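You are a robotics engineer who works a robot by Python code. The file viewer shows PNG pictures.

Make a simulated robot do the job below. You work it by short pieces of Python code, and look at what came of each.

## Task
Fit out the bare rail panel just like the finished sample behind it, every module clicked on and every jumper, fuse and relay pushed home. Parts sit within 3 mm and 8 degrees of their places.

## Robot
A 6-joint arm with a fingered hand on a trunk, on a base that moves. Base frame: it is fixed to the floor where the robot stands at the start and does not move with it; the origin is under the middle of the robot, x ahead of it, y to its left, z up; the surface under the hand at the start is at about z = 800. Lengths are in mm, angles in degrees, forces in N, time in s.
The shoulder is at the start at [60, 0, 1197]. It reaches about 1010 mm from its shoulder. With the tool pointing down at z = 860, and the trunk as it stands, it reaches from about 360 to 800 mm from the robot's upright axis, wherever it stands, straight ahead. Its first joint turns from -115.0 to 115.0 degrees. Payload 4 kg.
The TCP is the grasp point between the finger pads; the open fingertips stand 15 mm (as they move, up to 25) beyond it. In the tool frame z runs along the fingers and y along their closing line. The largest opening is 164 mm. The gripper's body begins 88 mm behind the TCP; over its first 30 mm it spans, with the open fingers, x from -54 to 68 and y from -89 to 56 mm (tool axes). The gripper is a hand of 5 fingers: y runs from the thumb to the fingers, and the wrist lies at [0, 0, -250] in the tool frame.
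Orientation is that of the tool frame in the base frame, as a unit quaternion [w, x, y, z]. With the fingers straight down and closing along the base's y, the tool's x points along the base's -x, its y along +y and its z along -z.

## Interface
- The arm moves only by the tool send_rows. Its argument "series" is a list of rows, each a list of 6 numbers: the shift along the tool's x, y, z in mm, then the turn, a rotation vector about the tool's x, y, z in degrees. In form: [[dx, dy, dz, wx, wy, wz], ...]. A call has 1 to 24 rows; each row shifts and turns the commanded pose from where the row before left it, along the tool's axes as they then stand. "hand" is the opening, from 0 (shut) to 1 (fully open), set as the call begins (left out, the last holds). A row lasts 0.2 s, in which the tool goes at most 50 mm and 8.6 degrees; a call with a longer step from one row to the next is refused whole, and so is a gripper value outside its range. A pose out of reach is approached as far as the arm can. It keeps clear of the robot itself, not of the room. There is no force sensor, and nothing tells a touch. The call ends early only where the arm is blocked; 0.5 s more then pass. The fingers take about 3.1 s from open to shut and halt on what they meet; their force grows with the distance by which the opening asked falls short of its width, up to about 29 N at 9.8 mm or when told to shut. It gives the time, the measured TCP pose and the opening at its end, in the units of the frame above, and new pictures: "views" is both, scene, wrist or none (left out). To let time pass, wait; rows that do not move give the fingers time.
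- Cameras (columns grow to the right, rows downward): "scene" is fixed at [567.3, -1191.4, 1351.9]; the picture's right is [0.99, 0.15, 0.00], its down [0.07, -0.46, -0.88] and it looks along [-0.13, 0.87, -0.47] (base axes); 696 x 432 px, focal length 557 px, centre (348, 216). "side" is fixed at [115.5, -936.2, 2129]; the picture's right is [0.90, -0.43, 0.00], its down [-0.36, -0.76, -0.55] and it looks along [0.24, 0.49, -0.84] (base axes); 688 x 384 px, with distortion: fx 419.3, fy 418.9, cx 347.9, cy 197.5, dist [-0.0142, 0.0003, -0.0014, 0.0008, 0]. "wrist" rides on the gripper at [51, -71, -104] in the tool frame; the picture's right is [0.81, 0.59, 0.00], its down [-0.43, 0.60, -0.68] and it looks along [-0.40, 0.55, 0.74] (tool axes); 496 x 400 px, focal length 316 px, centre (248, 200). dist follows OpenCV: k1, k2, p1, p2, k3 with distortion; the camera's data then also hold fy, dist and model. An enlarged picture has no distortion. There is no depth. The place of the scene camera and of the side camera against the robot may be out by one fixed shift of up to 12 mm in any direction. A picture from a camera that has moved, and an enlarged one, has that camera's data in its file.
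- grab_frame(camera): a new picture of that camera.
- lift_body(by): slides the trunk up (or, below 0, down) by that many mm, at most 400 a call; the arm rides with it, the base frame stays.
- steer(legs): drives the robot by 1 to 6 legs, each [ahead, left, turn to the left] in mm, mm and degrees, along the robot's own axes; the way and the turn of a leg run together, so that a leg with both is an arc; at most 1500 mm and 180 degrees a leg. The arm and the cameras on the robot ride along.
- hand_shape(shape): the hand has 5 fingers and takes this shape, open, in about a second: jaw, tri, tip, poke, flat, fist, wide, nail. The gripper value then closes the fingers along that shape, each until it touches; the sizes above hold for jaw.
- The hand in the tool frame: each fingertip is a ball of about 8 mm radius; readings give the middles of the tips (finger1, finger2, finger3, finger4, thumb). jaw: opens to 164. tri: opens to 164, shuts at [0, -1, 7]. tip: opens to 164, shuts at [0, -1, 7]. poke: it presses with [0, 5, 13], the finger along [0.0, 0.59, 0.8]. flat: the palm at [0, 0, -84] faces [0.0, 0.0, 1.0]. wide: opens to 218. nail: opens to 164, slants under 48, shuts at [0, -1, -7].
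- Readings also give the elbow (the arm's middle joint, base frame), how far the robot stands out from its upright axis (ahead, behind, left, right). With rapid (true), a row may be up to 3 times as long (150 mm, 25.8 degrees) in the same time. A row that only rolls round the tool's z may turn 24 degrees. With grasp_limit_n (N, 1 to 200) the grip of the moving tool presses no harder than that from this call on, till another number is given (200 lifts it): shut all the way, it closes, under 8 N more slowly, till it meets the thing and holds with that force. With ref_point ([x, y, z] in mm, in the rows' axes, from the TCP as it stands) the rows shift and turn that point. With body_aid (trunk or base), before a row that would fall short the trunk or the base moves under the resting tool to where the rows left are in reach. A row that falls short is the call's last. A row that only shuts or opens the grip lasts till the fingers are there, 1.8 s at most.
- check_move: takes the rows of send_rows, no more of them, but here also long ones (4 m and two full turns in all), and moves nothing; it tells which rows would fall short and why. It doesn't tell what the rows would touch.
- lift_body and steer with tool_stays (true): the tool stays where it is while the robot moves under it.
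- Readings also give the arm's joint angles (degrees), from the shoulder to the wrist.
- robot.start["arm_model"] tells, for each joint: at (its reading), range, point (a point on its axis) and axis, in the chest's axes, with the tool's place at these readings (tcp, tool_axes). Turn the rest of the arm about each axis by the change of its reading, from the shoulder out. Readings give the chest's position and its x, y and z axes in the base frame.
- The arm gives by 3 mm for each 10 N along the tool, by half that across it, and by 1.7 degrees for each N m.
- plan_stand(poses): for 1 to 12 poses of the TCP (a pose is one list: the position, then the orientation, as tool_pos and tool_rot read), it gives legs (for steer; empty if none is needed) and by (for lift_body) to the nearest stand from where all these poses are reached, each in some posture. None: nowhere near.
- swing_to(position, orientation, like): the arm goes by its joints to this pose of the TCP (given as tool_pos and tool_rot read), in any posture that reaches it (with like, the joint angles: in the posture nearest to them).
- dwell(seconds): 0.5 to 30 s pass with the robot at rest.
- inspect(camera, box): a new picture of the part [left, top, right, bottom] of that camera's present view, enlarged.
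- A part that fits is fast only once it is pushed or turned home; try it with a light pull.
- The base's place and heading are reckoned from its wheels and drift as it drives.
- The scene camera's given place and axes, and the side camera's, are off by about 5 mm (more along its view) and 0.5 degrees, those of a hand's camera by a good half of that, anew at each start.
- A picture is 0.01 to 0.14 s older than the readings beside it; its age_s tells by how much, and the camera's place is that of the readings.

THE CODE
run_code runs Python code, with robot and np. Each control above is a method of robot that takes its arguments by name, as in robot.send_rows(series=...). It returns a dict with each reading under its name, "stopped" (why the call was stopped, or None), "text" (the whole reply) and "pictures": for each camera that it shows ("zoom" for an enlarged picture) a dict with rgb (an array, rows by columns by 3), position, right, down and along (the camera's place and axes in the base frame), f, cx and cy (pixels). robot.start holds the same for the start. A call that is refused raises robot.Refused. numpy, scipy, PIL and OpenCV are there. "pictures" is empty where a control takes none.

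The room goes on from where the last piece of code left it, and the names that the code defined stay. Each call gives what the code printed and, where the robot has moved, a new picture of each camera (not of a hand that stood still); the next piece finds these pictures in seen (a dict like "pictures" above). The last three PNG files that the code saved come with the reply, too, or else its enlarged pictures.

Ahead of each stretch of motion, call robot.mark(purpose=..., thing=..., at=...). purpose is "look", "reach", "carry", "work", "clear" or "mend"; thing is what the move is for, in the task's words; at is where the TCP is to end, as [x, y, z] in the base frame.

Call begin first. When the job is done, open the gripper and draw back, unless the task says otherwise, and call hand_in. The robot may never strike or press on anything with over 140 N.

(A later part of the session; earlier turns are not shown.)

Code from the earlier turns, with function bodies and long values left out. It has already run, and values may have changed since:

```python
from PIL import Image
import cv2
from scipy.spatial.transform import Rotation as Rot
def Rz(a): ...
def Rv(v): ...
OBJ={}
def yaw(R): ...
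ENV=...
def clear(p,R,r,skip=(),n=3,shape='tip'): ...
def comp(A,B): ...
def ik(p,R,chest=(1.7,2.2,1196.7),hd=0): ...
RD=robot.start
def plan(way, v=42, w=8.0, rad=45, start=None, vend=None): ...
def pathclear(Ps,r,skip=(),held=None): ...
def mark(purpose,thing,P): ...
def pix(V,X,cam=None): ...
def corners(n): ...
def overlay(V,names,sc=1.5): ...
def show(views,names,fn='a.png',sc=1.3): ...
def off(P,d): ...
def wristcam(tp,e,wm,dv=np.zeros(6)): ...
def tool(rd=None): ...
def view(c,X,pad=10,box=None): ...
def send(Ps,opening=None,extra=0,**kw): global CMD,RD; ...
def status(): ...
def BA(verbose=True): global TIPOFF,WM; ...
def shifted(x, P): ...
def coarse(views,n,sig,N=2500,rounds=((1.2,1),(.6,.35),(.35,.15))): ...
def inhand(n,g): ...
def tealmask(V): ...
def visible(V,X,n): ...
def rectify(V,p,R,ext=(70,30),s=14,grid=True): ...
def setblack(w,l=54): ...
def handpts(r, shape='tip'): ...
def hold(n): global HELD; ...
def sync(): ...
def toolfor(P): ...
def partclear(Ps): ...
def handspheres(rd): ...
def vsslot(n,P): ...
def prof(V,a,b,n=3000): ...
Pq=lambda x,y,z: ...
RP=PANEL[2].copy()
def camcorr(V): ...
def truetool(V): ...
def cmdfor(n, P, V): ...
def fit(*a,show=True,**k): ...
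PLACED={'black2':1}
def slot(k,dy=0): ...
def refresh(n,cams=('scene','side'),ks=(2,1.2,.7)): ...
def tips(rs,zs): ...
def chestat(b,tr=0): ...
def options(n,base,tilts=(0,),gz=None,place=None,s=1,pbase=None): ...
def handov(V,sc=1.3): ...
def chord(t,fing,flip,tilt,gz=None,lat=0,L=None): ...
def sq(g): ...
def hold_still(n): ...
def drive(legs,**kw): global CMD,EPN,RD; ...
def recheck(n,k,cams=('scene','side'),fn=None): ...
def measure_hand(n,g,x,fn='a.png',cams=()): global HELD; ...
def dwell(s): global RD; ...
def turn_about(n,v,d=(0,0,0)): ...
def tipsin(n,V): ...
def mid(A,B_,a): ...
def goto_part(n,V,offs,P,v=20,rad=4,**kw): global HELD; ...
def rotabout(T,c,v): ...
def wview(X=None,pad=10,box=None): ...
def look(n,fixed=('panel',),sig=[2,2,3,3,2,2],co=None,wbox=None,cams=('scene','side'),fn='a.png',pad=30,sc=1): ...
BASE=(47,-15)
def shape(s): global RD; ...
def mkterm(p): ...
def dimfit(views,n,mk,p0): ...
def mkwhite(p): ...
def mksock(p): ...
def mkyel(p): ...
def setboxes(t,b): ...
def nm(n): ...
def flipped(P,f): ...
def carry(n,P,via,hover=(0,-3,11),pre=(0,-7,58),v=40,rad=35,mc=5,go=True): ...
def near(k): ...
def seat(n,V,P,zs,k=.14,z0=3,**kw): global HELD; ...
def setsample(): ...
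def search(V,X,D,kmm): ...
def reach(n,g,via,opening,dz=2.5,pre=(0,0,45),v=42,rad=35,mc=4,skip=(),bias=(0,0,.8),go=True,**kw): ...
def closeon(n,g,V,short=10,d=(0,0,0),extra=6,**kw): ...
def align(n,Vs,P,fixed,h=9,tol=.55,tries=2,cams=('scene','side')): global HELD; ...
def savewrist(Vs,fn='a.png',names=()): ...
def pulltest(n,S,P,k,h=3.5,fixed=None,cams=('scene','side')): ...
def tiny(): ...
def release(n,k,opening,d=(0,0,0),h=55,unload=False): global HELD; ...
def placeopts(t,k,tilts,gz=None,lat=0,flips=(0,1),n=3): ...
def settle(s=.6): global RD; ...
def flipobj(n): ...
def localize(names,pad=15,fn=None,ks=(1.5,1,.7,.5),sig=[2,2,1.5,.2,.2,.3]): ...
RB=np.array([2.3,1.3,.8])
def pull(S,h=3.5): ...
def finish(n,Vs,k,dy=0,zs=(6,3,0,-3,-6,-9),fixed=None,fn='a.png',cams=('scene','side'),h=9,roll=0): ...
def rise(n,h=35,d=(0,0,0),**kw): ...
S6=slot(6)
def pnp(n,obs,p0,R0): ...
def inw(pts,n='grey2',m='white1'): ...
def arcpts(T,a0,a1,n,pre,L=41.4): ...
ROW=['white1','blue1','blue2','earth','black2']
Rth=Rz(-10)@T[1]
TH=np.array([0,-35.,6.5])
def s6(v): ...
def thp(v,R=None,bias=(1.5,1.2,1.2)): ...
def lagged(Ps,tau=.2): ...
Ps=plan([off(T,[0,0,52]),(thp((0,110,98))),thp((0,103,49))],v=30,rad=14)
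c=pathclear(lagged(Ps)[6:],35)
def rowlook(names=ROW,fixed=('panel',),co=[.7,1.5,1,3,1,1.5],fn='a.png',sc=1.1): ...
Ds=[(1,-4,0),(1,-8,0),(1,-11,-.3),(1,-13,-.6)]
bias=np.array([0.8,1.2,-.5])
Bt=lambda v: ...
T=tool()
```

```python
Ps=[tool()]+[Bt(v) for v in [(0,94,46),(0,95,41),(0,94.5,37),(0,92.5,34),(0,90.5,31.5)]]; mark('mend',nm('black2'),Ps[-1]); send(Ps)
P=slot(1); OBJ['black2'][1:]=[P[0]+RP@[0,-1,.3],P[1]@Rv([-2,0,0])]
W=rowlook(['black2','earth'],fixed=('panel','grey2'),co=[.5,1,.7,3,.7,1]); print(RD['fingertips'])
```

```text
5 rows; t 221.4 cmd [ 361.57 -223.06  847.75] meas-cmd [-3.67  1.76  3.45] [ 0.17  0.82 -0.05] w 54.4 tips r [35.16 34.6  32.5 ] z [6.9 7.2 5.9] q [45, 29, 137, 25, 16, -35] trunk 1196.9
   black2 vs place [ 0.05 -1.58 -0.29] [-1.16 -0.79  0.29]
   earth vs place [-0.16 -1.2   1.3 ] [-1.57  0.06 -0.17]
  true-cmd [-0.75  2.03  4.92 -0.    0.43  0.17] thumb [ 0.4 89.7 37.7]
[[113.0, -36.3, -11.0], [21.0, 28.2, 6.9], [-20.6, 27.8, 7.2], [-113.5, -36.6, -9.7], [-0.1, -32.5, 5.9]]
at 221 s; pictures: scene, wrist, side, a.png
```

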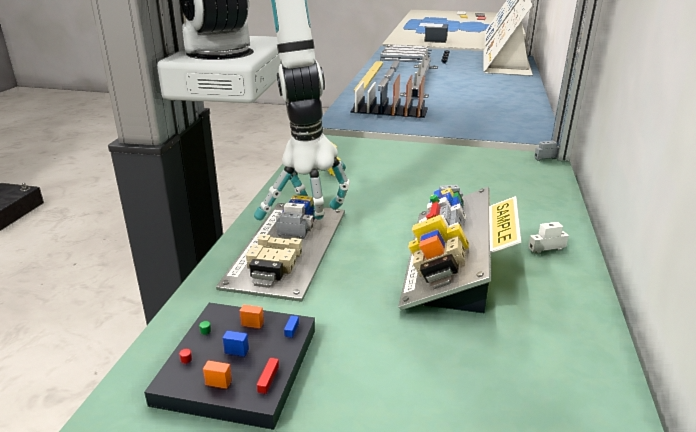

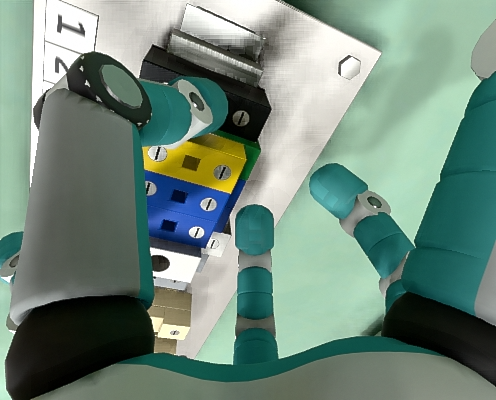

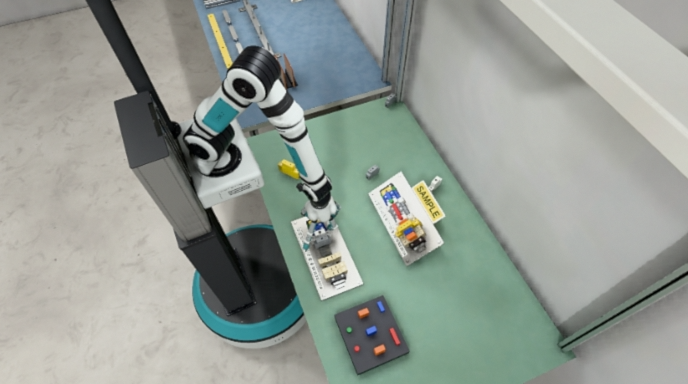

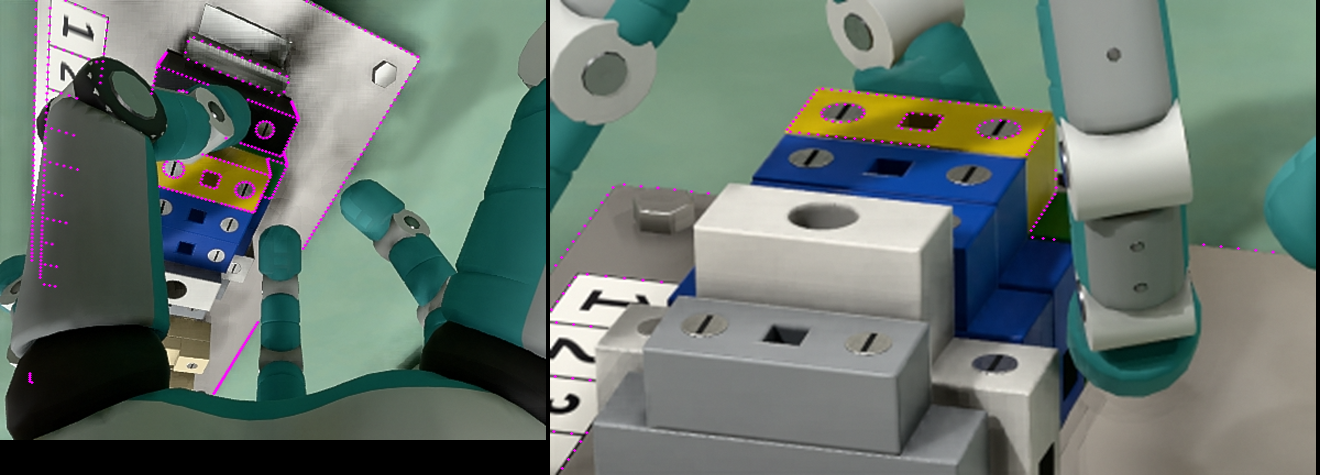

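```python
way=[(0,92,42),(0,92,62),(0,84,68),(0,72.5,63),(0,72,56),(0,71,48.5),(0,71,48.5),(0,70,62),(0,55,63),(0,54.5,56),(0,53,48.5),(0,53,48.5),(0,53,64),(0,45,76),(0,22,73),(0,20.5,64),(0,18.3,56.5),(0,18.3,56.5),(0,20,71),(0,38.5,69),(0,38,57),(0,36.5,48.5),(0,36.5,48.5)]
Ps=[tool()]+[Bt(v) for v in way]
print([clear(*off(Bt(v),bias+[0,0,6]),35,n=2) for v in [(0,71,48.5),(0,53,48.5),(0,18.3,56.5),(0,36.5,48.5)]])
mark('mend','modules 2 to 5',Ps[-1]); send(Ps)
for m in ROW[:4]:
    P=slot(PLACED[m]); OBJ[m][1:]=[P[0]+RP@[0,-1,0],P[1]@Rv([-.5,0,0])]
W=rowlook(ROW+['grey2'],fixed=('panel','beige3'),co=[.5,1,.7,2,.7,1])
```

```text
[[(-1.8, 'earth', 'tht'), (1.6, 'blue2', 'tht')], [(-2.1, 'blue2', 'tht'), (1.5, 'blue1', 'tht')], [(-2.3, 'white1', 'tht'), (8.4, 'blue1', 'tht')], [(-2.3, 'white1', 'tht'), (-2.0, 'blue1', 'tht')]]
23 rows; t 226.3 cmd [ 358.31 -276.96  864.75] meas-cmd [-0.41 -0.14  4.35] [ 0.23  0.73 -0.26] w 55.0 tips r [35.16 34.6  32.5 ] z [6.9 7.2 5.9] q [51, 29, 131, 17, 23, -33] trunk 1197.0
   white1 vs place [-0.06 -0.61  0.13] [ 0.11  1.05 -0.11]
   blue1 vs place [ 0.05 -1.83 -0.08] [-0.48 -0.04  0.21]
   blue2 vs place [ 0.08 -1.   -0.22] [-0.24 -0.23 -0.1 ]
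   earth vs place [ 0.03 -0.64 -0.15] [ 0.09 -0.06 -0.19]
   black2 vs place [ 0.18 -1.4  -0.84] [-0.68 -0.5  -0.41]
   grey2 vs place [ 0.08  0.07 -0.15] [-0.15 -0.16 -0.28]
  true-cmd [0.27 1.26 5.15 0.34 0.39 0.08] thumb [ 1.5 35.1 55. ]
at 226 s; pictures: scene, wrist, side, a.png
```

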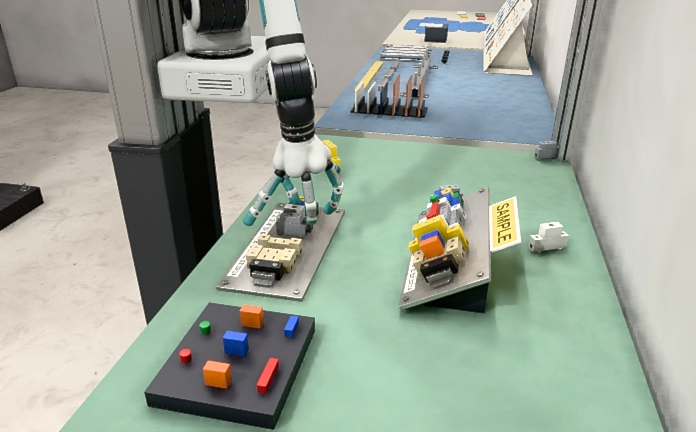

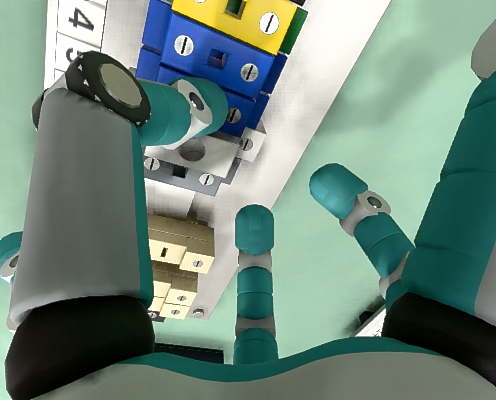

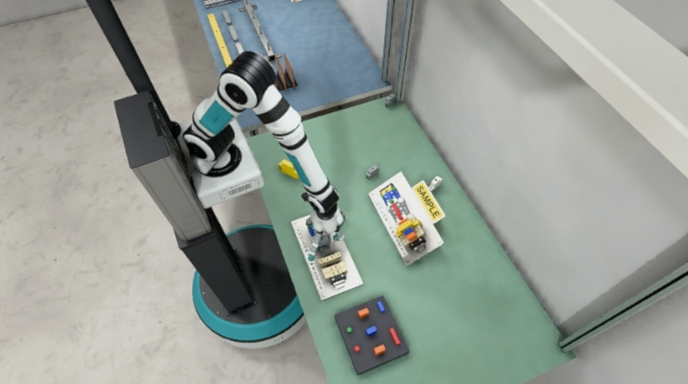

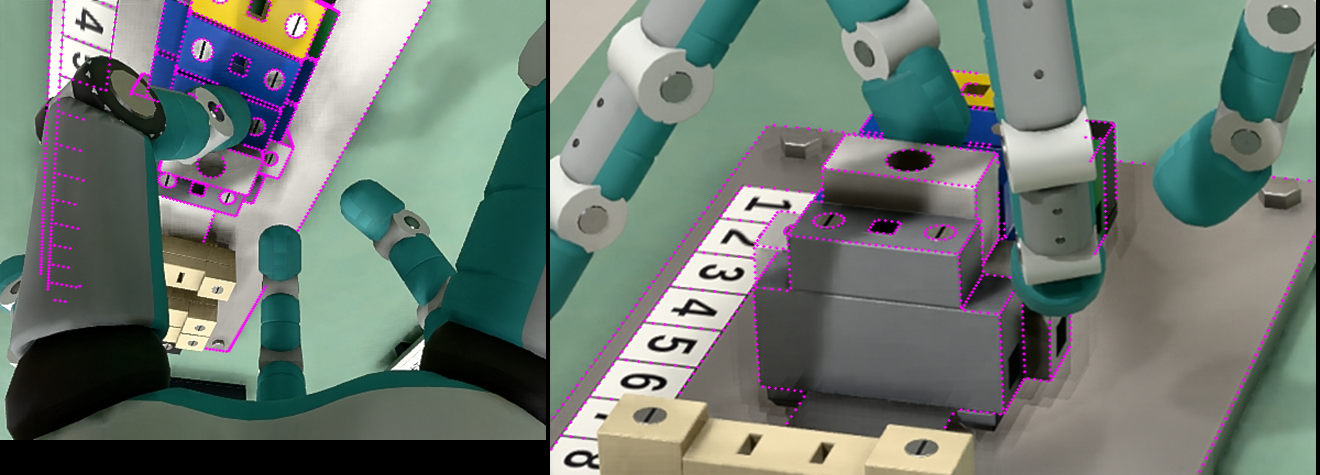

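```python
def tri3(th,zf=40.5,r=29.5,xe=-37):
    s,c=np.sin(np.radians(th)),np.cos(np.radians(th)); y=np.array([c,0,s]); z=np.array([s,0,-c]); R=np.array([np.cross(y,z),y,z]).T
    t=np.array([xe,0,zf-1.809*r*s]); return t+r*y-7*z,R,r,0
for th in (15,18,21,24,27):
    g=tri3(th); G=comp(OBJ['grey3'][1:],g[:2])
    print(th,g[0].round(1),'open',clear(*G,39,['grey3'],3),'self',clear(*G,39,[],1),'sq',clear(*G,tips([94,29,29,94,29],[5,7,7,5,7]),['grey3'],2),ik(*G,chestat(BASE)))
print(ENV['post'],ENV['table'])
z=robot.inspect(camera='side',box=[360,75,420,135])
```

```text
15 [-10.3   0.   41.1] open [(-4.2, 'post', 'f3t'), (8.6, 'wall', 'f3p'), (15.3, 'table', 'tht')] self [(-4.2, 'post', 'f3t')] sq [(-2.5, 'post', 'f3t'), (13.5, 'wall', 'f3p')] (array([-16.,  78.,  39.,   2.,  48.,  -6.]), 0.0)
18 [-11.1   0.   39.8] open [(-3.6, 'post', 'f3t'), (11.7, 'wall', 'f3p'), (12.0, 'table', 'tht')] self [(-3.6, 'post', 'f3t')] sq [(-1.4, 'post', 'f3t'), (15.1, 'table', 'tht')] (array([-16.,  75.,  46.,   2.,  41.,  -7.]), 0.0)
21 [-12.    0.   38.5] open [(-2.9, 'post', 'f3t'), (8.8, 'table', 'tht'), (14.9, 'wall', 'f3p')] self [(-2.9, 'post', 'f3t')] sq [(-0.0, 'post', 'f3t'), (12.4, 'table', 'tht')] (array([-16.,  73.,  52.,   3.,  35.,  -8.]), 0.0)
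24 [-12.9   0.   37.2] open [(-1.9, 'post', 'f3t'), (5.7, 'table', 'tht'), (17.7, 'wall', 'f3t')] self [(-1.9, 'post', 'f3t')] sq [(1.6, 'post', 'f3t'), (9.8, 'table', 'tht')] (array([-16.,  71.,  56.,   5.,  29.,  -9.]), 0.0)
27 [-13.9   0.   35.9] open [(-0.7, 'post', 'f3t'), (2.6, 'table', 'tht'), (19.7, 'wall', 'f3t')] self [(-0.7, 'post', 'f3t')] sq [(3.3, 'post', 'f3t'), (7.2, 'table', 'tht')] (array([-16.,  69.,  61.,   6.,  24., -11.]), 0.0)
(array([ 926.,  225., 1300.]), array([[ 1.  ,  0.06,  0.  ],
       [-0.06,  1.  , -0.  ],
       [-0.  ,  0.  ,  1.  ]]), array([ 15.,  15., 500.])) (array([ 550., -300.,  750.]), array([[ 1.  ,  0.06,  0.  ],
       [-0.06,  1.  , -0.  ],
       [-0.  ,  0.  ,  1.  ]]), array([380., 620.,  50.]))
at 226 s; pictures: 777_zoom.png
```

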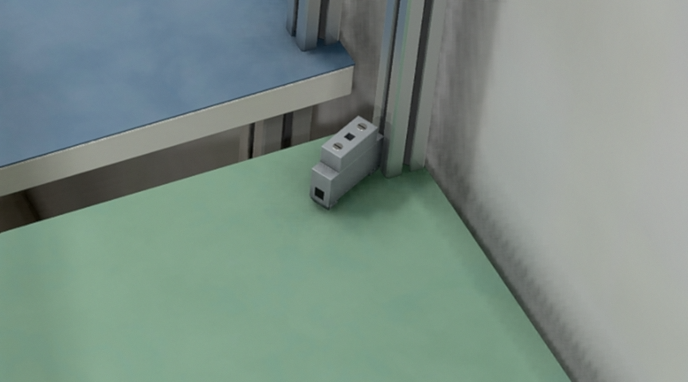

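```python
for th,xe in ((15,-47),(18,-46),(18,-49),(21,-46)):
    g=tri3(th,xe=xe); G=comp(OBJ['grey3'][1:],g[:2])
    print(th,xe,g[0].round(1),'fx',round(xe+1.809*29.5*np.cos(np.radians(th)),1),'open',clear(*G,38,['grey3'],3),'self',clear(*G,38,[],2),'sq',clear(*G,tips([94,29,29,94,22],[5,7,7,5,7]),['grey3'],2),ik(*G,chestat(BASE)))
Xp=np.array([[926+a,225+b,z] for a in(-15,15) for b in(-15,15) for z in(800,860)])
Va=[view('scene',np.vstack([Xp,corners('grey3')]),25),view('side',np.vstack([Xp,corners('grey3')]),25)]
ims=[]
for V_ in Va:
    im=overlay(V_,['grey3'],1.0).copy(); Xq=np.array([ENV['post'][0]*[1,1,0]+ENV['post'][1]@[a,b,0]+[0,0,z] for a in(-15,15) for b in(-15,15) for z in np.arange(800,870,3)])
    for u in pix(V_,Xq): cv2.circle(im,(int(u[0]),int(u[1])),1,(255,0,0),-1)
    ims.append(im)
h=max(i.shape[0] for i in ims); Image.fromarray(np.hstack([np.pad(i,((0,h-i.shape[0]),(0,4),(0,0))) for i in ims])).save('a.png')
```

```text
15 -47 [-20.3   0.   41.1] fx 4.5 open [(3.2, 'post', 'f3t'), (15.5, 'table', 'tht'), (18.0, 'wall', 'f3p')] self [(3.2, 'post', 'f3t'), (4.6, 'grey3', 'f2t')] sq [(5.9, 'post', 'f3t'), (19.7, 'table', 'tht')] (array([-16.,  75.,  45.,   2.,  45.,  -6.]), 0.0)
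18 -46 [-20.1   0.   39.8] fx 4.8 open [(3.5, 'post', 'f3t'), (12.3, 'table', 'tht'), (20.2, 'wall', 'f3p')] self [(3.5, 'post', 'f3t'), (4.6, 'grey3', 'f3t')] sq [(6.4, 'post', 'f3t'), (17.0, 'table', 'f1')] (array([-16.,  73.,  50.,   3.,  39.,  -7.]), 0.0)
18 -49 [-23.1   0.   39.8] fx 1.8 open [(5.9, 'post', 'f3t'), (12.3, 'table', 'tht'), (22.9, 'wall', 'f3p')] self [(4.6, 'grey3', 'f2t'), (5.9, 'post', 'f3t')] sq [(9.3, 'post', 'f3t'), (17.0, 'table', 'f1')] (array([-16.,  72.,  52.,   3.,  39.,  -7.]), 0.0)
21 -46 [-21.    0.   38.5] fx 3.8 open [(4.8, 'post', 'f3t'), (9.2, 'table', 'tht'), (23.4, 'wall', 'f3p')] self [(4.6, 'grey3', 'f2t'), (4.8, 'post', 'f3t')] sq [(8.1, 'post', 'f3t'), (14.3, 'table', 'f1')] (array([-16.,  71.,  55.,   4.,  33.,  -8.]), 0.0)
at 226 s; pictures: a.png
```

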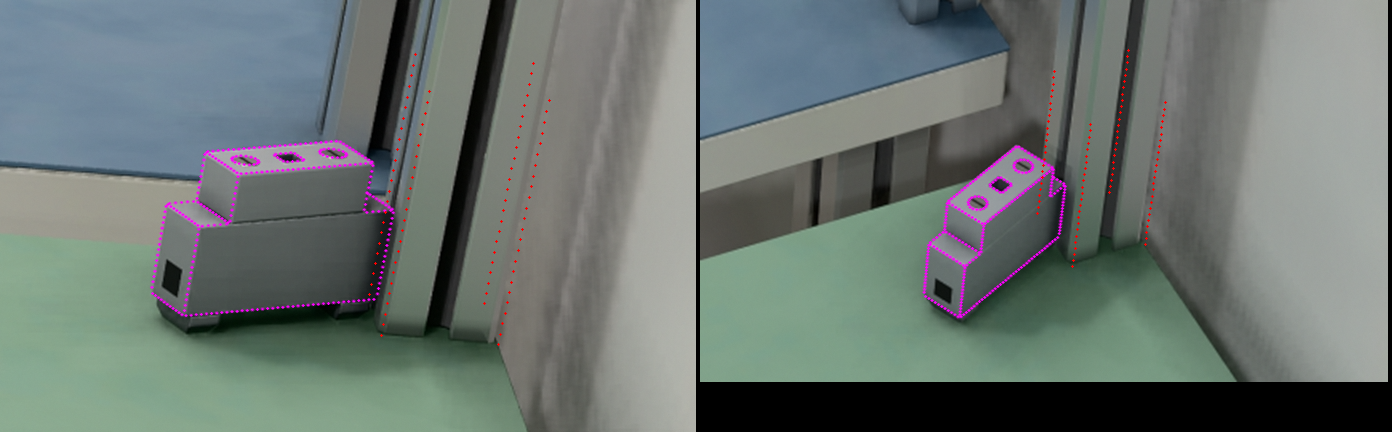

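```python
g=tri3(18,xe=-49); G=comp(OBJ['grey3'][1:],g[:2]); T=tool(); bz=np.array([1,3.5,1.]); ex=OBJ['grey3'][2][:,0]
H=off(G,-bz-ex*10+[0,0,20]); Hp=off(H,-ex*30+[0,0,40])
Ps=plan([off(T,[0,0,55]),(np.array([480,-110,950.]),mid(T,G,.35)),Hp,H],v=44,rad=30)
c=pathclear(lagged(Ps)[5:],38); print(len(Ps),c,[ik(*Q,chestat(BASE)) for Q in Ps[::5]]); assert c[0][0]>4
mark('reach',nm('grey3'),G); send(Ps,opening=60); settle()
V,x=localize(['grey3'],pad=30,fn='a.png'); tipsin('grey3',V)
```

```text
21 [(11.5, 'grey3', 'f2t', 41), (18.1, 'post', 'f3t', 41), (32.0, 'table', 'tht', 41), (33.7, 'white1', 'tht', 1)] [(array([ 52.,  30., 132.,  20.,  22., -35.]), 0.0), (array([ 32.,  15., 138.,  19.,  25., -27.]), 0.0), (array([  4.,  24., 125.,  16.,  22., -14.]), 0.0), (array([-10.,  43.,  95.,   6.,  27.,  -7.]), 0.0), (array([-16.,  67.,  58.,   3.,  37.,  -8.]), 0.0)]
20 rows; t 231.3 cmd [847.6  203.43 858.78] meas-cmd [2.7  0.97 0.02] [-0.04  0.02  0.18] w 59.2 tips r [37.58 37.65 38.7 ] z [7.4 6.3 6.9] q [-15, 66, 58, 3, 36, -8] trunk 1196.5
 resid [(wrist, grey3, 278, 0.11)]
  true-cmd [ 1.35  4.57  1.19  0.05  0.08 -0.  ] yaw 21.5
  tips in part [[-70.3, 113.9, 59.4], [-2.1, 24.3, 62.0], [-1.2, -20.9, 63.4], [-70.2, -112.6, 57.8], [-67.1, 0.4, 41.5]]
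at 232 s; pictures: scene, wrist, side, a.png
```

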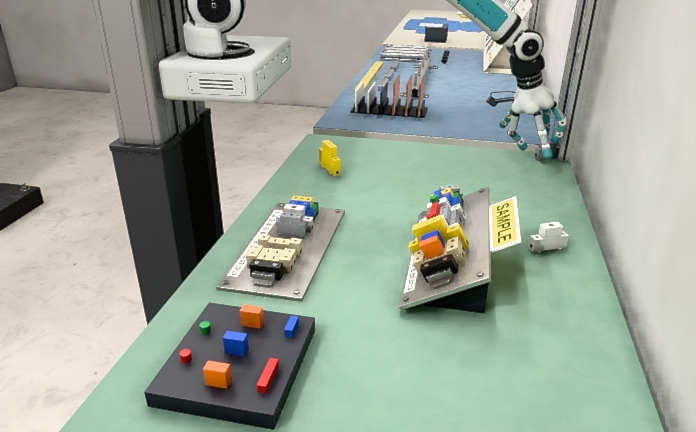

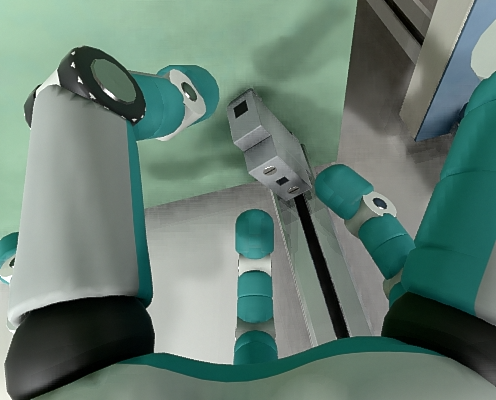

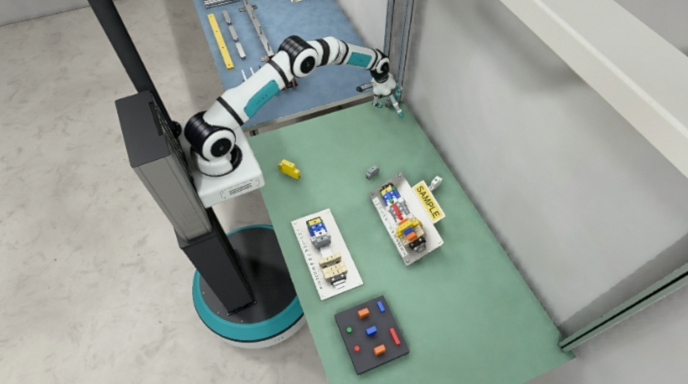

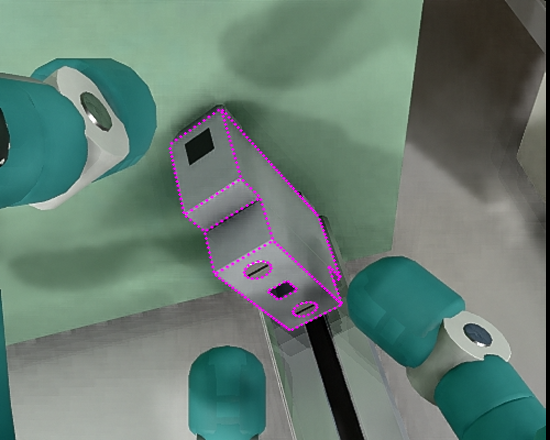

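```python
G=comp(OBJ['grey3'][1:],g[:2]); Tt=truetool(V); T=tool(); T1=(T[0]+G[0]-Tt[0]+[0,0,-1],G[1]@Tt[1].T@T[1]); print(OBJ['grey3'][2].T@(T1[0]-T[0]))
send([T,(T[0]*.35+T1[0]*.65,T1[1]),T1]); send([tool(),T1],opening=28,extra=6,grasp_limit_n=12)
Vs=measure_hand('grey3',g,x); tipsin('grey3',Vs[0]); print(OBJ['grey3'])
```

```text
[  9.28  -0.88 -21.19]
2 rows; t 232.7 cmd [856.56 206.01 837.6 ] meas-cmd [ 1.94  1.39 -0.1 ] [0.01 0.1  0.16] w 59.2 tips r [37.58 37.65 38.7 ] z [7.4 6.3 6.9] q [-15, 70, 53, 3, 37, -8] trunk 1196.5
7 rows; t 235.2 cmd [856.56 206.01 837.6 ] meas-cmd [ 2.54  0.09 -0.1 ] [ 0.04 -0.06  0.15] w 27.5 tips r [24.32 22.94 22.31] z [6.6 8.3 6.9] q [-15, 70, 54, 3, 37, -8] trunk 1196.5
 resid [(wrist, grey3, 202, 0.11)]
  in hand vs plan: shift [-3.57  0.04  0.76] turn [-0.25 -0.71  1.37]
  tips in part [[-54.4, 113.1, 38.3], [0.3, 15.9, 38.5], [-0.2, -14.1, 36.7], [-57.1, -105.4, 33.3], [-38.8, 1.4, 26.1]]
['term', array([876.62, 217.8 , 799.77]), array([[ 0.92, -0.39, -0.01],
       [ 0.39,  0.92, -0.  ],
       [ 0.01, -0.  ,  1.  ]])]
at 235 s; pictures: scene, wrist, side, a.png
```

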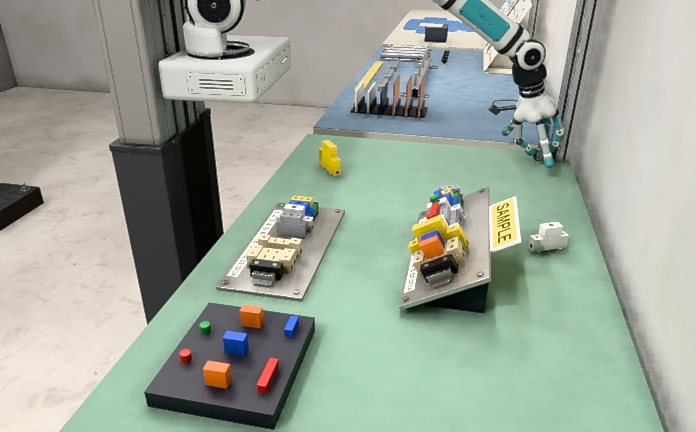

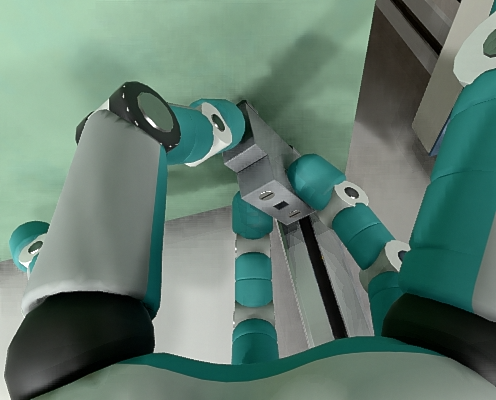

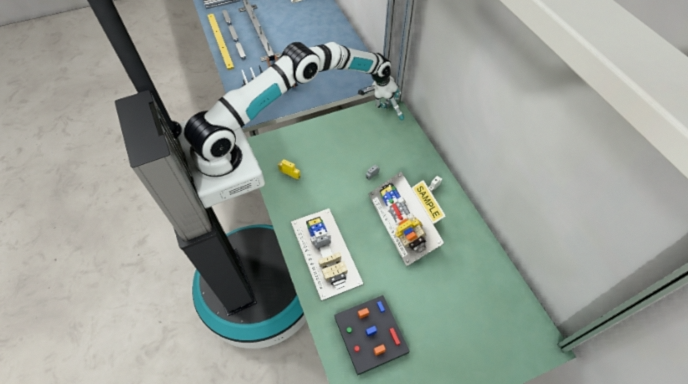

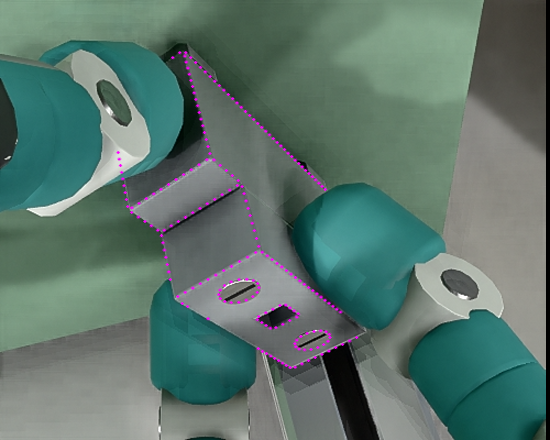

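```python
send(hold_still(1),opening=16,extra=3,grasp_limit_n=12)
Vs=measure_hand('grey3',g,x); tipsin('grey3',Vs[0]); print(OBJ['grey3'])
for pos in [(760,150),(720,130),(680,110)]:
    for yw in (21,10):
        Pn=(np.array([*pos,800.]),Rz(yw)); g2=chord('term',2,0,10,42.3); print(pos,yw,ik(*toolfor(Pn),chestat(BASE)),ik(*comp(Pn,g2[:2]),chestat(BASE)),clear(*comp(Pn,g2[:2]),35,['grey3'],2))
```

```text
4 rows; t 236.9 cmd [856.56 206.01 837.6 ] meas-cmd [ 2.44  0.59 -1.5 ] [-0.06  0.    0.14] w 25.4 tips r [19.1 19.8 15.1] z [5.2 7.  4. ] q [-15, 70, 53, 3, 37, -8] trunk 1196.5
 resid [(wrist, grey3, 174, 0.1)]
  in hand vs plan: shift [-0.43  0.59  3.92] turn [-0.09 -0.    2.04]
  tips in part [[-47.8, 97.0, 24.1], [-7.3, 12.7, 35.3], [-7.5, -14.1, 33.6], [-54.5, -93.7, 22.8], [-35.8, 0.9, 27.4]]
['term', array([878.82, 219.36, 802.92]), array([[ 0.92, -0.4 , -0.  ],
       [ 0.4 ,  0.92,  0.  ],
       [ 0.  , -0.  ,  1.  ]])]
(760, 150) 21 (array([-13.,  53.,  91.,   6.,  18., -11.]), 0.0) (array([-10.,  65.,  62.,  12.,  55.,  -1.]), 0.0) [(27.1, 'table', 'f3t'), (93.4, 'post', 'f2p')]
(760, 150) 10 (array([-15.,  53.,  91.,  -7.,  18.,  13.]), 0.0) (array([-9., 64., 66., 13., 52.,  9.]), 0.0) [(27.1, 'table', 'f3t'), (94.7, 'post', 'f2p')]
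(720, 130) 21 (array([-12.,  49., 101.,  10.,  13., -16.]), 0.0) (array([-8., 59., 76., 13., 49., -3.]), 0.0) [(27.1, 'table', 'f3t'), (86.3, 'grey1', 'f4')]
(720, 130) 10 (array([-14.,  49., 101.,  -8.,  13.,  14.]), 0.0) (array([-8., 57., 78., 14., 46.,  6.]), 0.0) [(27.1, 'table', 'f3t'), (85.9, 'grey1', 'f4')]
(680, 110) 21 (array([-11.,  45., 110.,  18.,   8., -26.]), 0.0) (array([-7., 53., 87., 14., 43., -7.]), 0.0) [(27.1, 'table', 'f3t'), (57.0, 'grey1', 'f4')]
(680, 110) 10 (array([-13.,  45., 110., -11.,   8.,  15.]), 0.0) (array([-7., 52., 89., 15., 40.,  3.]), 0.0) [(27.1, 'table', 'f3t'), (67.2, 'grey1', 'f4')]
at 237 s; pictures: scene, wrist, side, a.png
```

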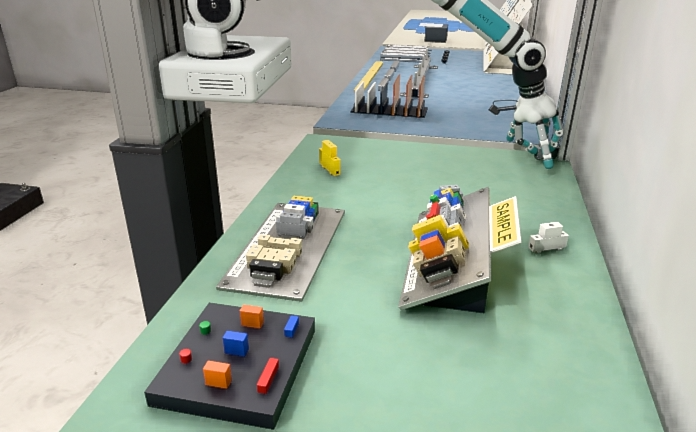

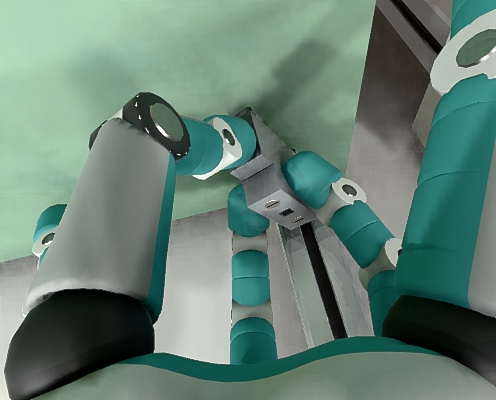

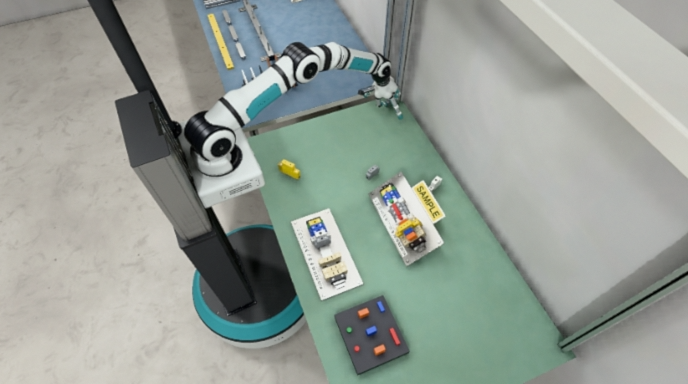

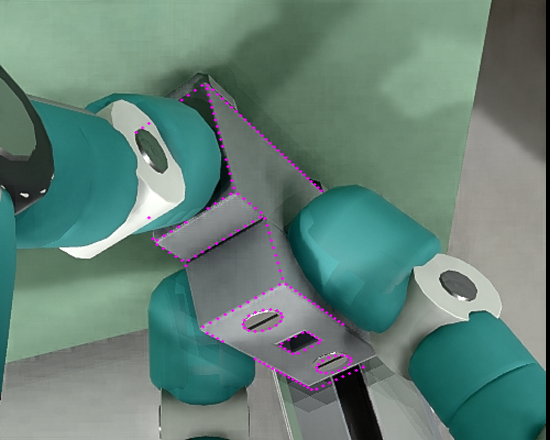

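```python
Pn=(np.array([775,165,800.]),Rz(20)); T=tool(); S=off(toolfor(Pn),-np.array([1.3,4,1.])); ex=OBJ['grey3'][2][:,0]
Ps=plan([off(T,-ex*25+[0,0,8]),off(S,ex*12+[0,0,11]),off(S,[0,0,2.5])],v=28,rad=12)
print(len(Ps),pathclear(Ps,RD['fingertips'],['grey3']),partclear(Ps))
mark('carry',nm('grey3'),S); send(Ps); settle(.5); OBJ['grey3'][1:]=off(Pn,[0,0,2.5])
Vs=[wview(corners('grey3'),12),view('scene',corners('grey3'),15),view('side',corners('grey3'),15)]
coarse(Vs[1:],'grey3',[3,3,2,2,3,2]); fit(Vs[1:],{'grey3':[2,2,2,2,2,2]},ks=(1.2,.7,.5),show='r'); print(OBJ['grey3'][1],Rot.from_matrix(OBJ['grey3'][2]).as_euler('xyz',degrees=True))
V,x=localize(['grey3'],fn=None); show([V,Vs[1]],['grey3'],'a.png',1); tipsin('grey3',V)
```

```text
8 [(15.3, 'table', 'f4', 7), (20.4, 'post', 'f3p', 1), (38.2, 'wall', 'f3p', 1), (140.6, 'post2', 'f2p', 1)] [(1.5, 'table', 7), (27.3, 'post', 2), (57.1, 'wall', 2), (168.9, 'post2', 2)]
7 rows; t 238.8 cmd [752.31 153.45 837.36] meas-cmd [ 1.69 -0.05 -2.16] [-0.38  0.47  0.05] w 25.9 tips r [19.59 18.95 15.1 ] z [5.7 5.9 4. ] q [-13, 54, 87, 3, 20, -7] trunk 1196.5
 resid [(scene, grey3, 109, 0.11), (side, grey3, 92, 0.23)]
[774.71 164.54 799.51] [ 0.42 -0.08 19.  ]
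 resid [(wrist, grey3, 193, 0.1)]
  true-cmd [ 0.34  3.57 -1.43  0.04  0.06 -0.01] yaw 18.6
  tips in part [[-48.4, 89.5, 22.4], [-7.7, 14.5, 35.3], [-8.7, -13.2, 35.1], [-49.9, -88.4, 23.4], [-36.4, 0.5, 28.0]]
at 239 s; pictures: scene, wrist, side, a.png
```

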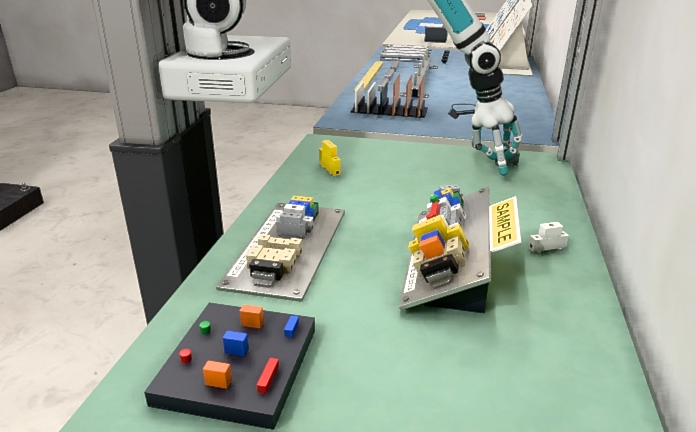

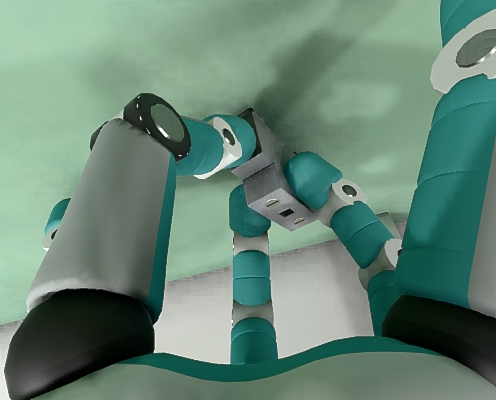

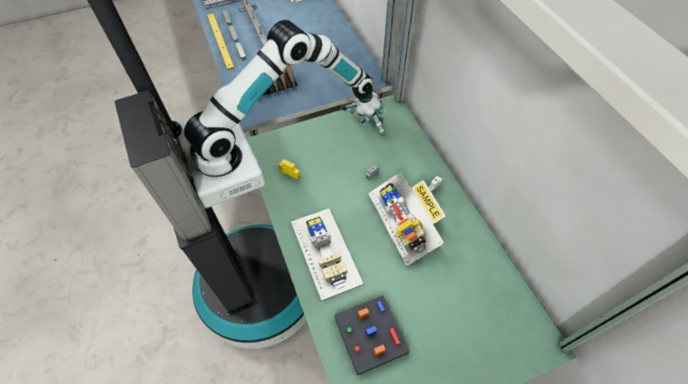

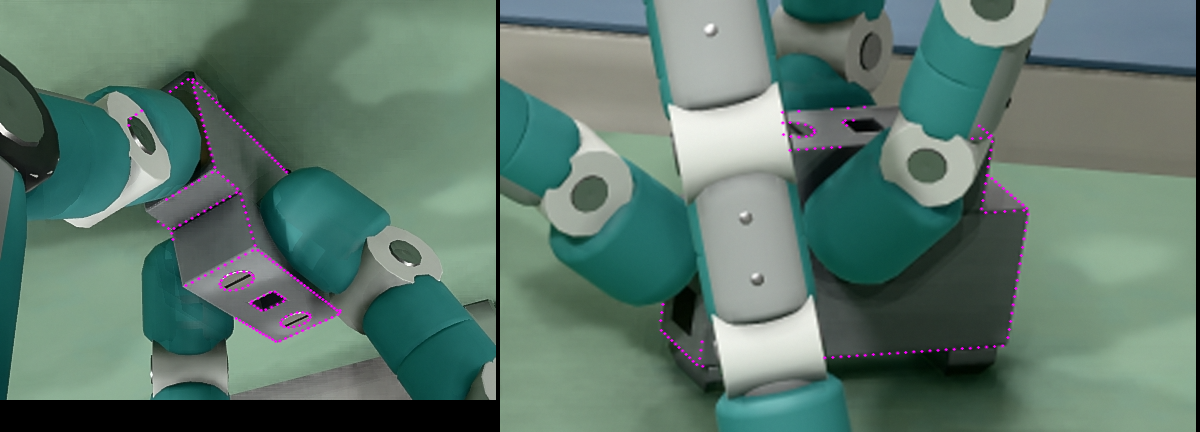

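```python
OBJ['grey3'][1][2]=800; OBJ['grey3'][2]=Rz(yaw(OBJ['grey3'][2]))
g=chord('term',2,0,10,42.3); G=comp(OBJ['grey3'][1:],g[:2]); T=tool(); bz=np.array([.8,3.6,-.3]); Gc=off(G,-bz+[0,0,2.5])
Ps=plan([(T[0]*.8+Gc[0]*.2+[0,0,22],mid(T,Gc,.25)),(T[0]*.1+Gc[0]*.9+[0,0,17],mid(T,Gc,.9)),Gc],v=30,rad=8)
c=pathclear([off(Q,bz) for Q in lagged(Ps)],38); print(len(Ps),c); assert c[0][0]>1
mark('clear',nm('grey3'),T); HELD=None; send(hold_still(3),opening=60)
mark('reach',nm('grey3'),G); send(Ps); settle(.5)
Vs=[view('scene',corners('grey3'),15),view('side',corners('grey3'),15)]; coarse(Vs,'grey3',[2,2,0,0,0,2]); fit(Vs,{'grey3':[2,2,0,0,0,2]},ks=(1.2,.7,.5),show='r')
V,x=localize(['grey3'],fn='a.png'); tipsin('grey3',V)
```

```text
7 [(2.9, 'grey3', 'f2t', 3), (10.3, 'table', 'tht', 1), (73.2, 'post', 'f2p', 18)]
3 rows; t 241.3 cmd [752.31 153.45 837.36] meas-cmd [ 1.89 -0.35 -2.46] [-0.12  0.41  0.02] w 61.8 tips r [38.76 38.17 38.1 ] z [6.1 6.1 6. ] q [-13, 54, 88, 4, 20, -8] trunk 1196.5
6 rows; t 243.0 cmd [777.17 151.3  850.41] meas-cmd [ 0.03  0.1  -1.91] [-0.08  0.26  0.03] w 61.8 tips r [38.76 38.17 38.1 ] z [6.1 6.1 6. ] q [-10, 66, 59, 11, 56, 2] trunk 1196.5
 resid [(scene, grey3, 144, 0.22), (side, grey3, 220, 0.18)]
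 resid [(wrist, grey3, 276, 0.09)]
  true-cmd [-1.07  3.04 -0.84  0.09  0.04 -0.01] yaw 18.7
  tips in part [[-4.7, 105.9, 80.4], [32.3, 4.4, 45.8], [18.1, -38.5, 38.2], [-73.5, -105.5, 43.7], [-40.7, 3.0, 45.7]]
at 243 s; pictures: scene, wrist, side, a.png
```

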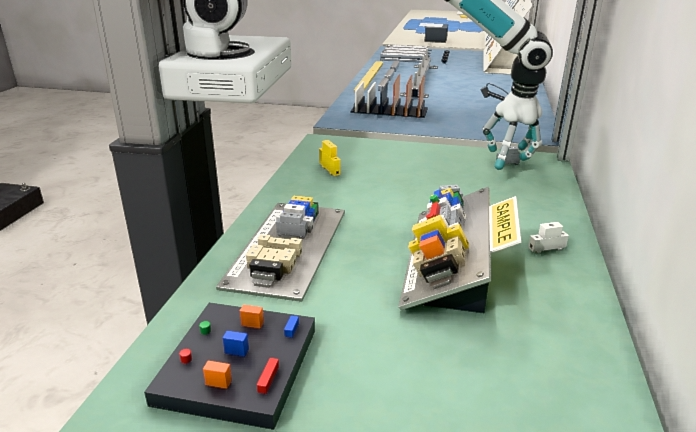

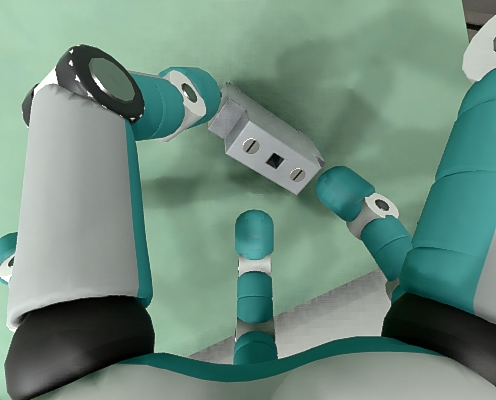

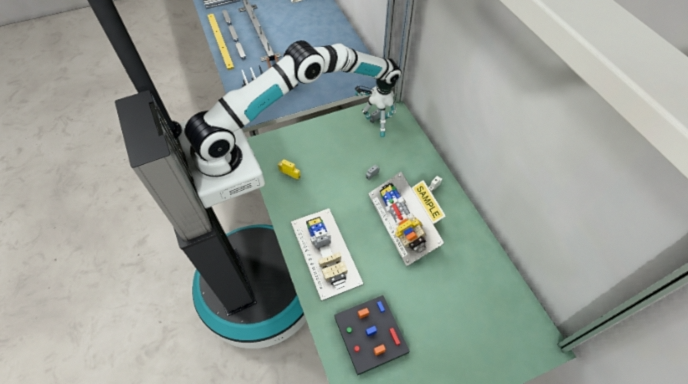

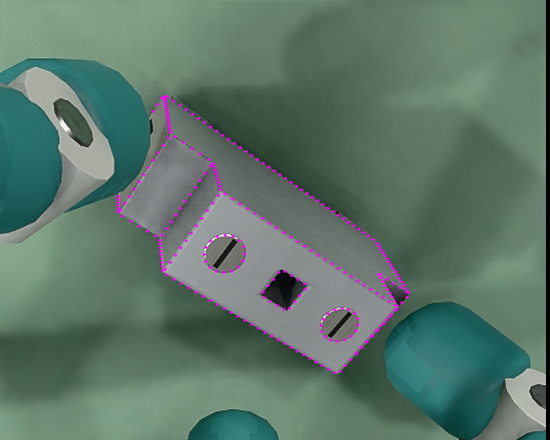

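```python
def carry(n,P,via,hover=(0,-3,11),pre=(0,-7,85),v=38,rad=30,mc=2,go=True):
    sync(); T=tool(); S=off(toolfor(P),-RB); H=off(S,RP@np.array(hover,float)); Hp=off(S,RP@np.array(pre,float))
    pts=[T[0]+np.array(a,float) if len(a)==3 else np.array(a[:3],float) for a in via]+[Hp[0]]; d=np.cumsum(np.linalg.norm(np.diff([pts[0]]+pts,axis=0),axis=1)); d=d/max(d[-1],1e-6)
    Ps=plan([(p,mid(T,S,a)) for p,a in zip(pts,d)]+[H],v=v,rad=rad)
    # finish the last drop more slowly so that the lag does not cut the corner
    Lg=[off(Q,RB) for Q in lagged(Ps)]
    c1=pathclear(Lg[4:],RD['fingertips'],[n]); c2=partclear(Lg[2:]); qs=[ik(*Q,chestat(BASE,RD['chest position'][2]-1196.7)) for Q in Ps[::4]+Ps[-1:]]
    print(len(Ps),'hand',c1[:3],'part',c2[:3],'q5',[int(q[0][4]) for q in qs],'q6',[int(q[0][5]) for q in qs],'ikerr',max(q[1] for q in qs))
    print('  lagged tail',[tuple(((comp(Q,HELD[1])[0]-P[0])@RP).round(0)) for Q in Lg[-22::2]])
    if go:
        assert c1[0][0]>mc and c2[0][0]>.8 and max(q[1] for q in qs)<1
        mark('carry',nm(n),S); send(Ps); sync(); OBJ[n][1]=OBJ[n][1]+RB
closeon('grey3',g,V,short=10,d=(0,-1.2,0),grasp_limit_n=12)
Vs=measure_hand('grey3',g,x); tipsin('grey3',Vs[0])
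carry('grey3',slot(7),[(-12,0,75),(450,-200,950,0)],hover=(0,-4,13),pre=(0,-14,95),go=False)
```

```text
corr [ 4.35 -2.21 -1.96]
1 rows; t 244.0 cmd [781.99 150.6  848.45] meas-cmd [-1.19  0.4  -0.65] [-0.07  0.21  0.06] w 61.8 tips r [38.76 38.17 38.1 ] z [6.1 6.1 6. ] q [-9, 67, 57, 11, 57, 2] trunk 1196.5
7 rows; t 246.6 cmd [781.99 150.6  848.45] meas-cmd [-1.29  0.2  -0.35] [-0.07  0.2   0.22] w 36.5 tips r [28.71 16.43 24.61] z [6.1 1.9 6.3] q [-9, 67, 57, 11, 57, 2] trunk 1196.5
 resid [(wrist, grey3, 212, 0.08)]
  in hand vs plan: shift [ 2.61 -0.36  0.5 ] turn [1.07 0.54 0.24]
  tips in part [[-1.7, 84.2, 57.1], [25.0, -1.2, 42.7], [6.3, -23.0, 43.3], [-58.2, -85.2, 29.7], [-26.2, -1.7, 41.9]]
24 hand [(9.3, 'grey2', 'f2t', 48), (12.1, 'beige1', 'f4', 48), (15.3, 'beige2', 'f4', 48)] part [(4.9, 'grey2', 46), (7.9, 'rail', 50), (15.2, 'panel', 50)] q5 [58, 55, 44, 39, 39, 40, 30] q6 [3, 1, -7, -17, -31, -44, -47] ikerr 0.0
  lagged tail [(np.float64(134.0), np.float64(147.0), np.float64(92.0)), (np.float64(111.0), np.float64(118.0), np.float64(94.0)), (np.float64(87.0), np.float64(89.0), np.float64(94.0)), (np.float64(63.0), np.float64(61.0), np.float64(94.0)), (np.float64(39.0), np.float64(32.0), np.float64(94.0)), (np.float64(18.0), np.float64(8.0), np.float64(85.0)), (np.float64(7.0), np.float64(-2.0), np.float64(61.0)), (np.float64(2.0), np.float64(-4.0), np.float64(38.0)), (np.float64(1.0), np.float64(-4.0), np.float64(23.0)), (np.float64(0.0), np.float64(-4.0), np.float64(17.0)), (np.float64(0.0), np.float64(-4.0), np.float64(14.0))]
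at 247 s; pictures: scene, wrist, side, a.png
```

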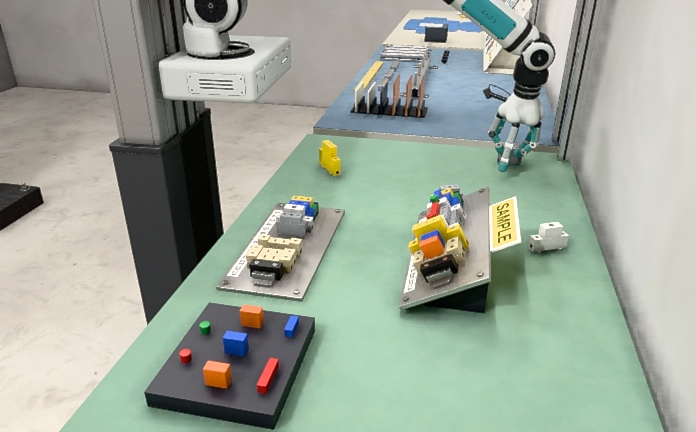

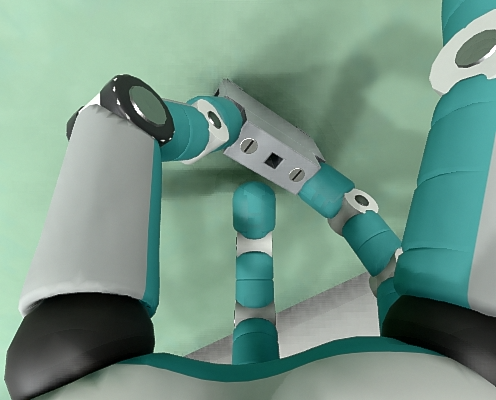

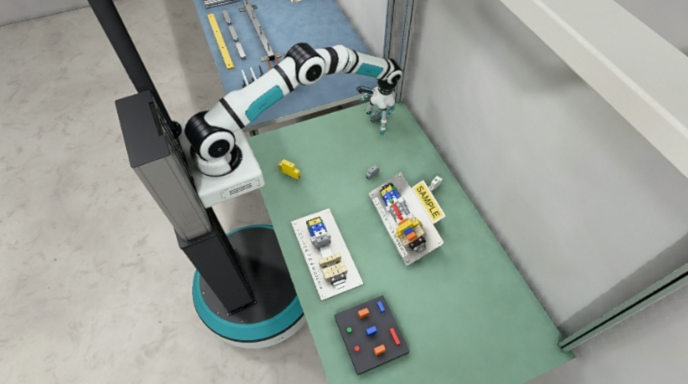

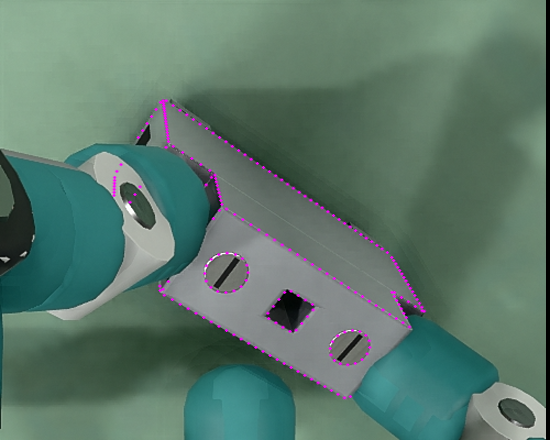

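```python
carry('grey3',slot(7),[(-12,0,75),(450,-200,950,0)],hover=(0,-6,66),pre=(0,-10,98)); settle(.5)
Vs=look('grey3',fixed=near(7)+('beige3',),co=[2,2.5,2,5,1.5,1.5]); vsslot('grey3',slot(7)); tipsin('grey3',Vs[0])
```

```text
23 hand [(48.2, 'smods', 'f4', 20), (51.2, 'table', 'f4', 1), (55.7, 'white1', 'tht', 46)] part [(22.6, 'grey2', 48), (25.0, 'table', 2), (29.2, 'white1', 46)] q5 [58, 55, 45, 40, 39, 40, 36] q6 [3, 2, -6, -17, -30, -43, -45] ikerr 0.0
  lagged tail [(np.float64(163.0), np.float64(183.0), np.float64(90.0)), (np.float64(140.0), np.float64(155.0), np.float64(92.0)), (np.float64(117.0), np.float64(126.0), np.float64(94.0)), (np.float64(93.0), np.float64(98.0), np.float64(95.0)), (np.float64(69.0), np.float64(70.0), np.float64(96.0)), (np.float64(45.0), np.float64(42.0), np.float64(96.0)), (np.float64(23.0), np.float64(17.0), np.float64(93.0)), (np.float64(9.0), np.float64(2.0), np.float64(83.0)), (np.float64(3.0), np.float64(-3.0), np.float64(73.0)), (np.float64(1.0), np.float64(-5.0), np.float64(68.0)), (np.float64(0.0), np.float64(-6.0), np.float64(67.0))]
22 rows; t 251.6 cmd [ 321.5  -326.42  921.88] meas-cmd [ 1.1  -1.78 -0.08] [ 0.01  0.08 -0.08] w 32.6 tips r [23.76 24.58 24.4 ] z [7.  6.1 7.3] q [59, 24, 126, 9, 36, -45] trunk 1196.7
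  fit [('wr', 'gre', 51, 0.43), ('wr', 'pan', 186, 0.09), ('wr', 'gre', 37, 0.19), ('wr', 'pan', 45, 0.02), ('sc', 'gre', 61, 0.15), ('sc', 'pan', 56, 0.11), ('si', 'pan', 120, 0.19)] true-cmd [ 2.56 -1.08  0.53  0.03 -0.35  0.06]
   grey3 vs place [  1.98 -16.97  67.81] [-11.47   0.5    0.9 ]
  tips in part [[-2.7, 97.0, 96.0], [18.0, -0.7, 40.7], [10.1, -26.5, 31.8], [-76.6, -102.1, 19.4], [-27.7, -0.2, 39.2]]
at 252 s; pictures: scene, wrist, side, a.png
```

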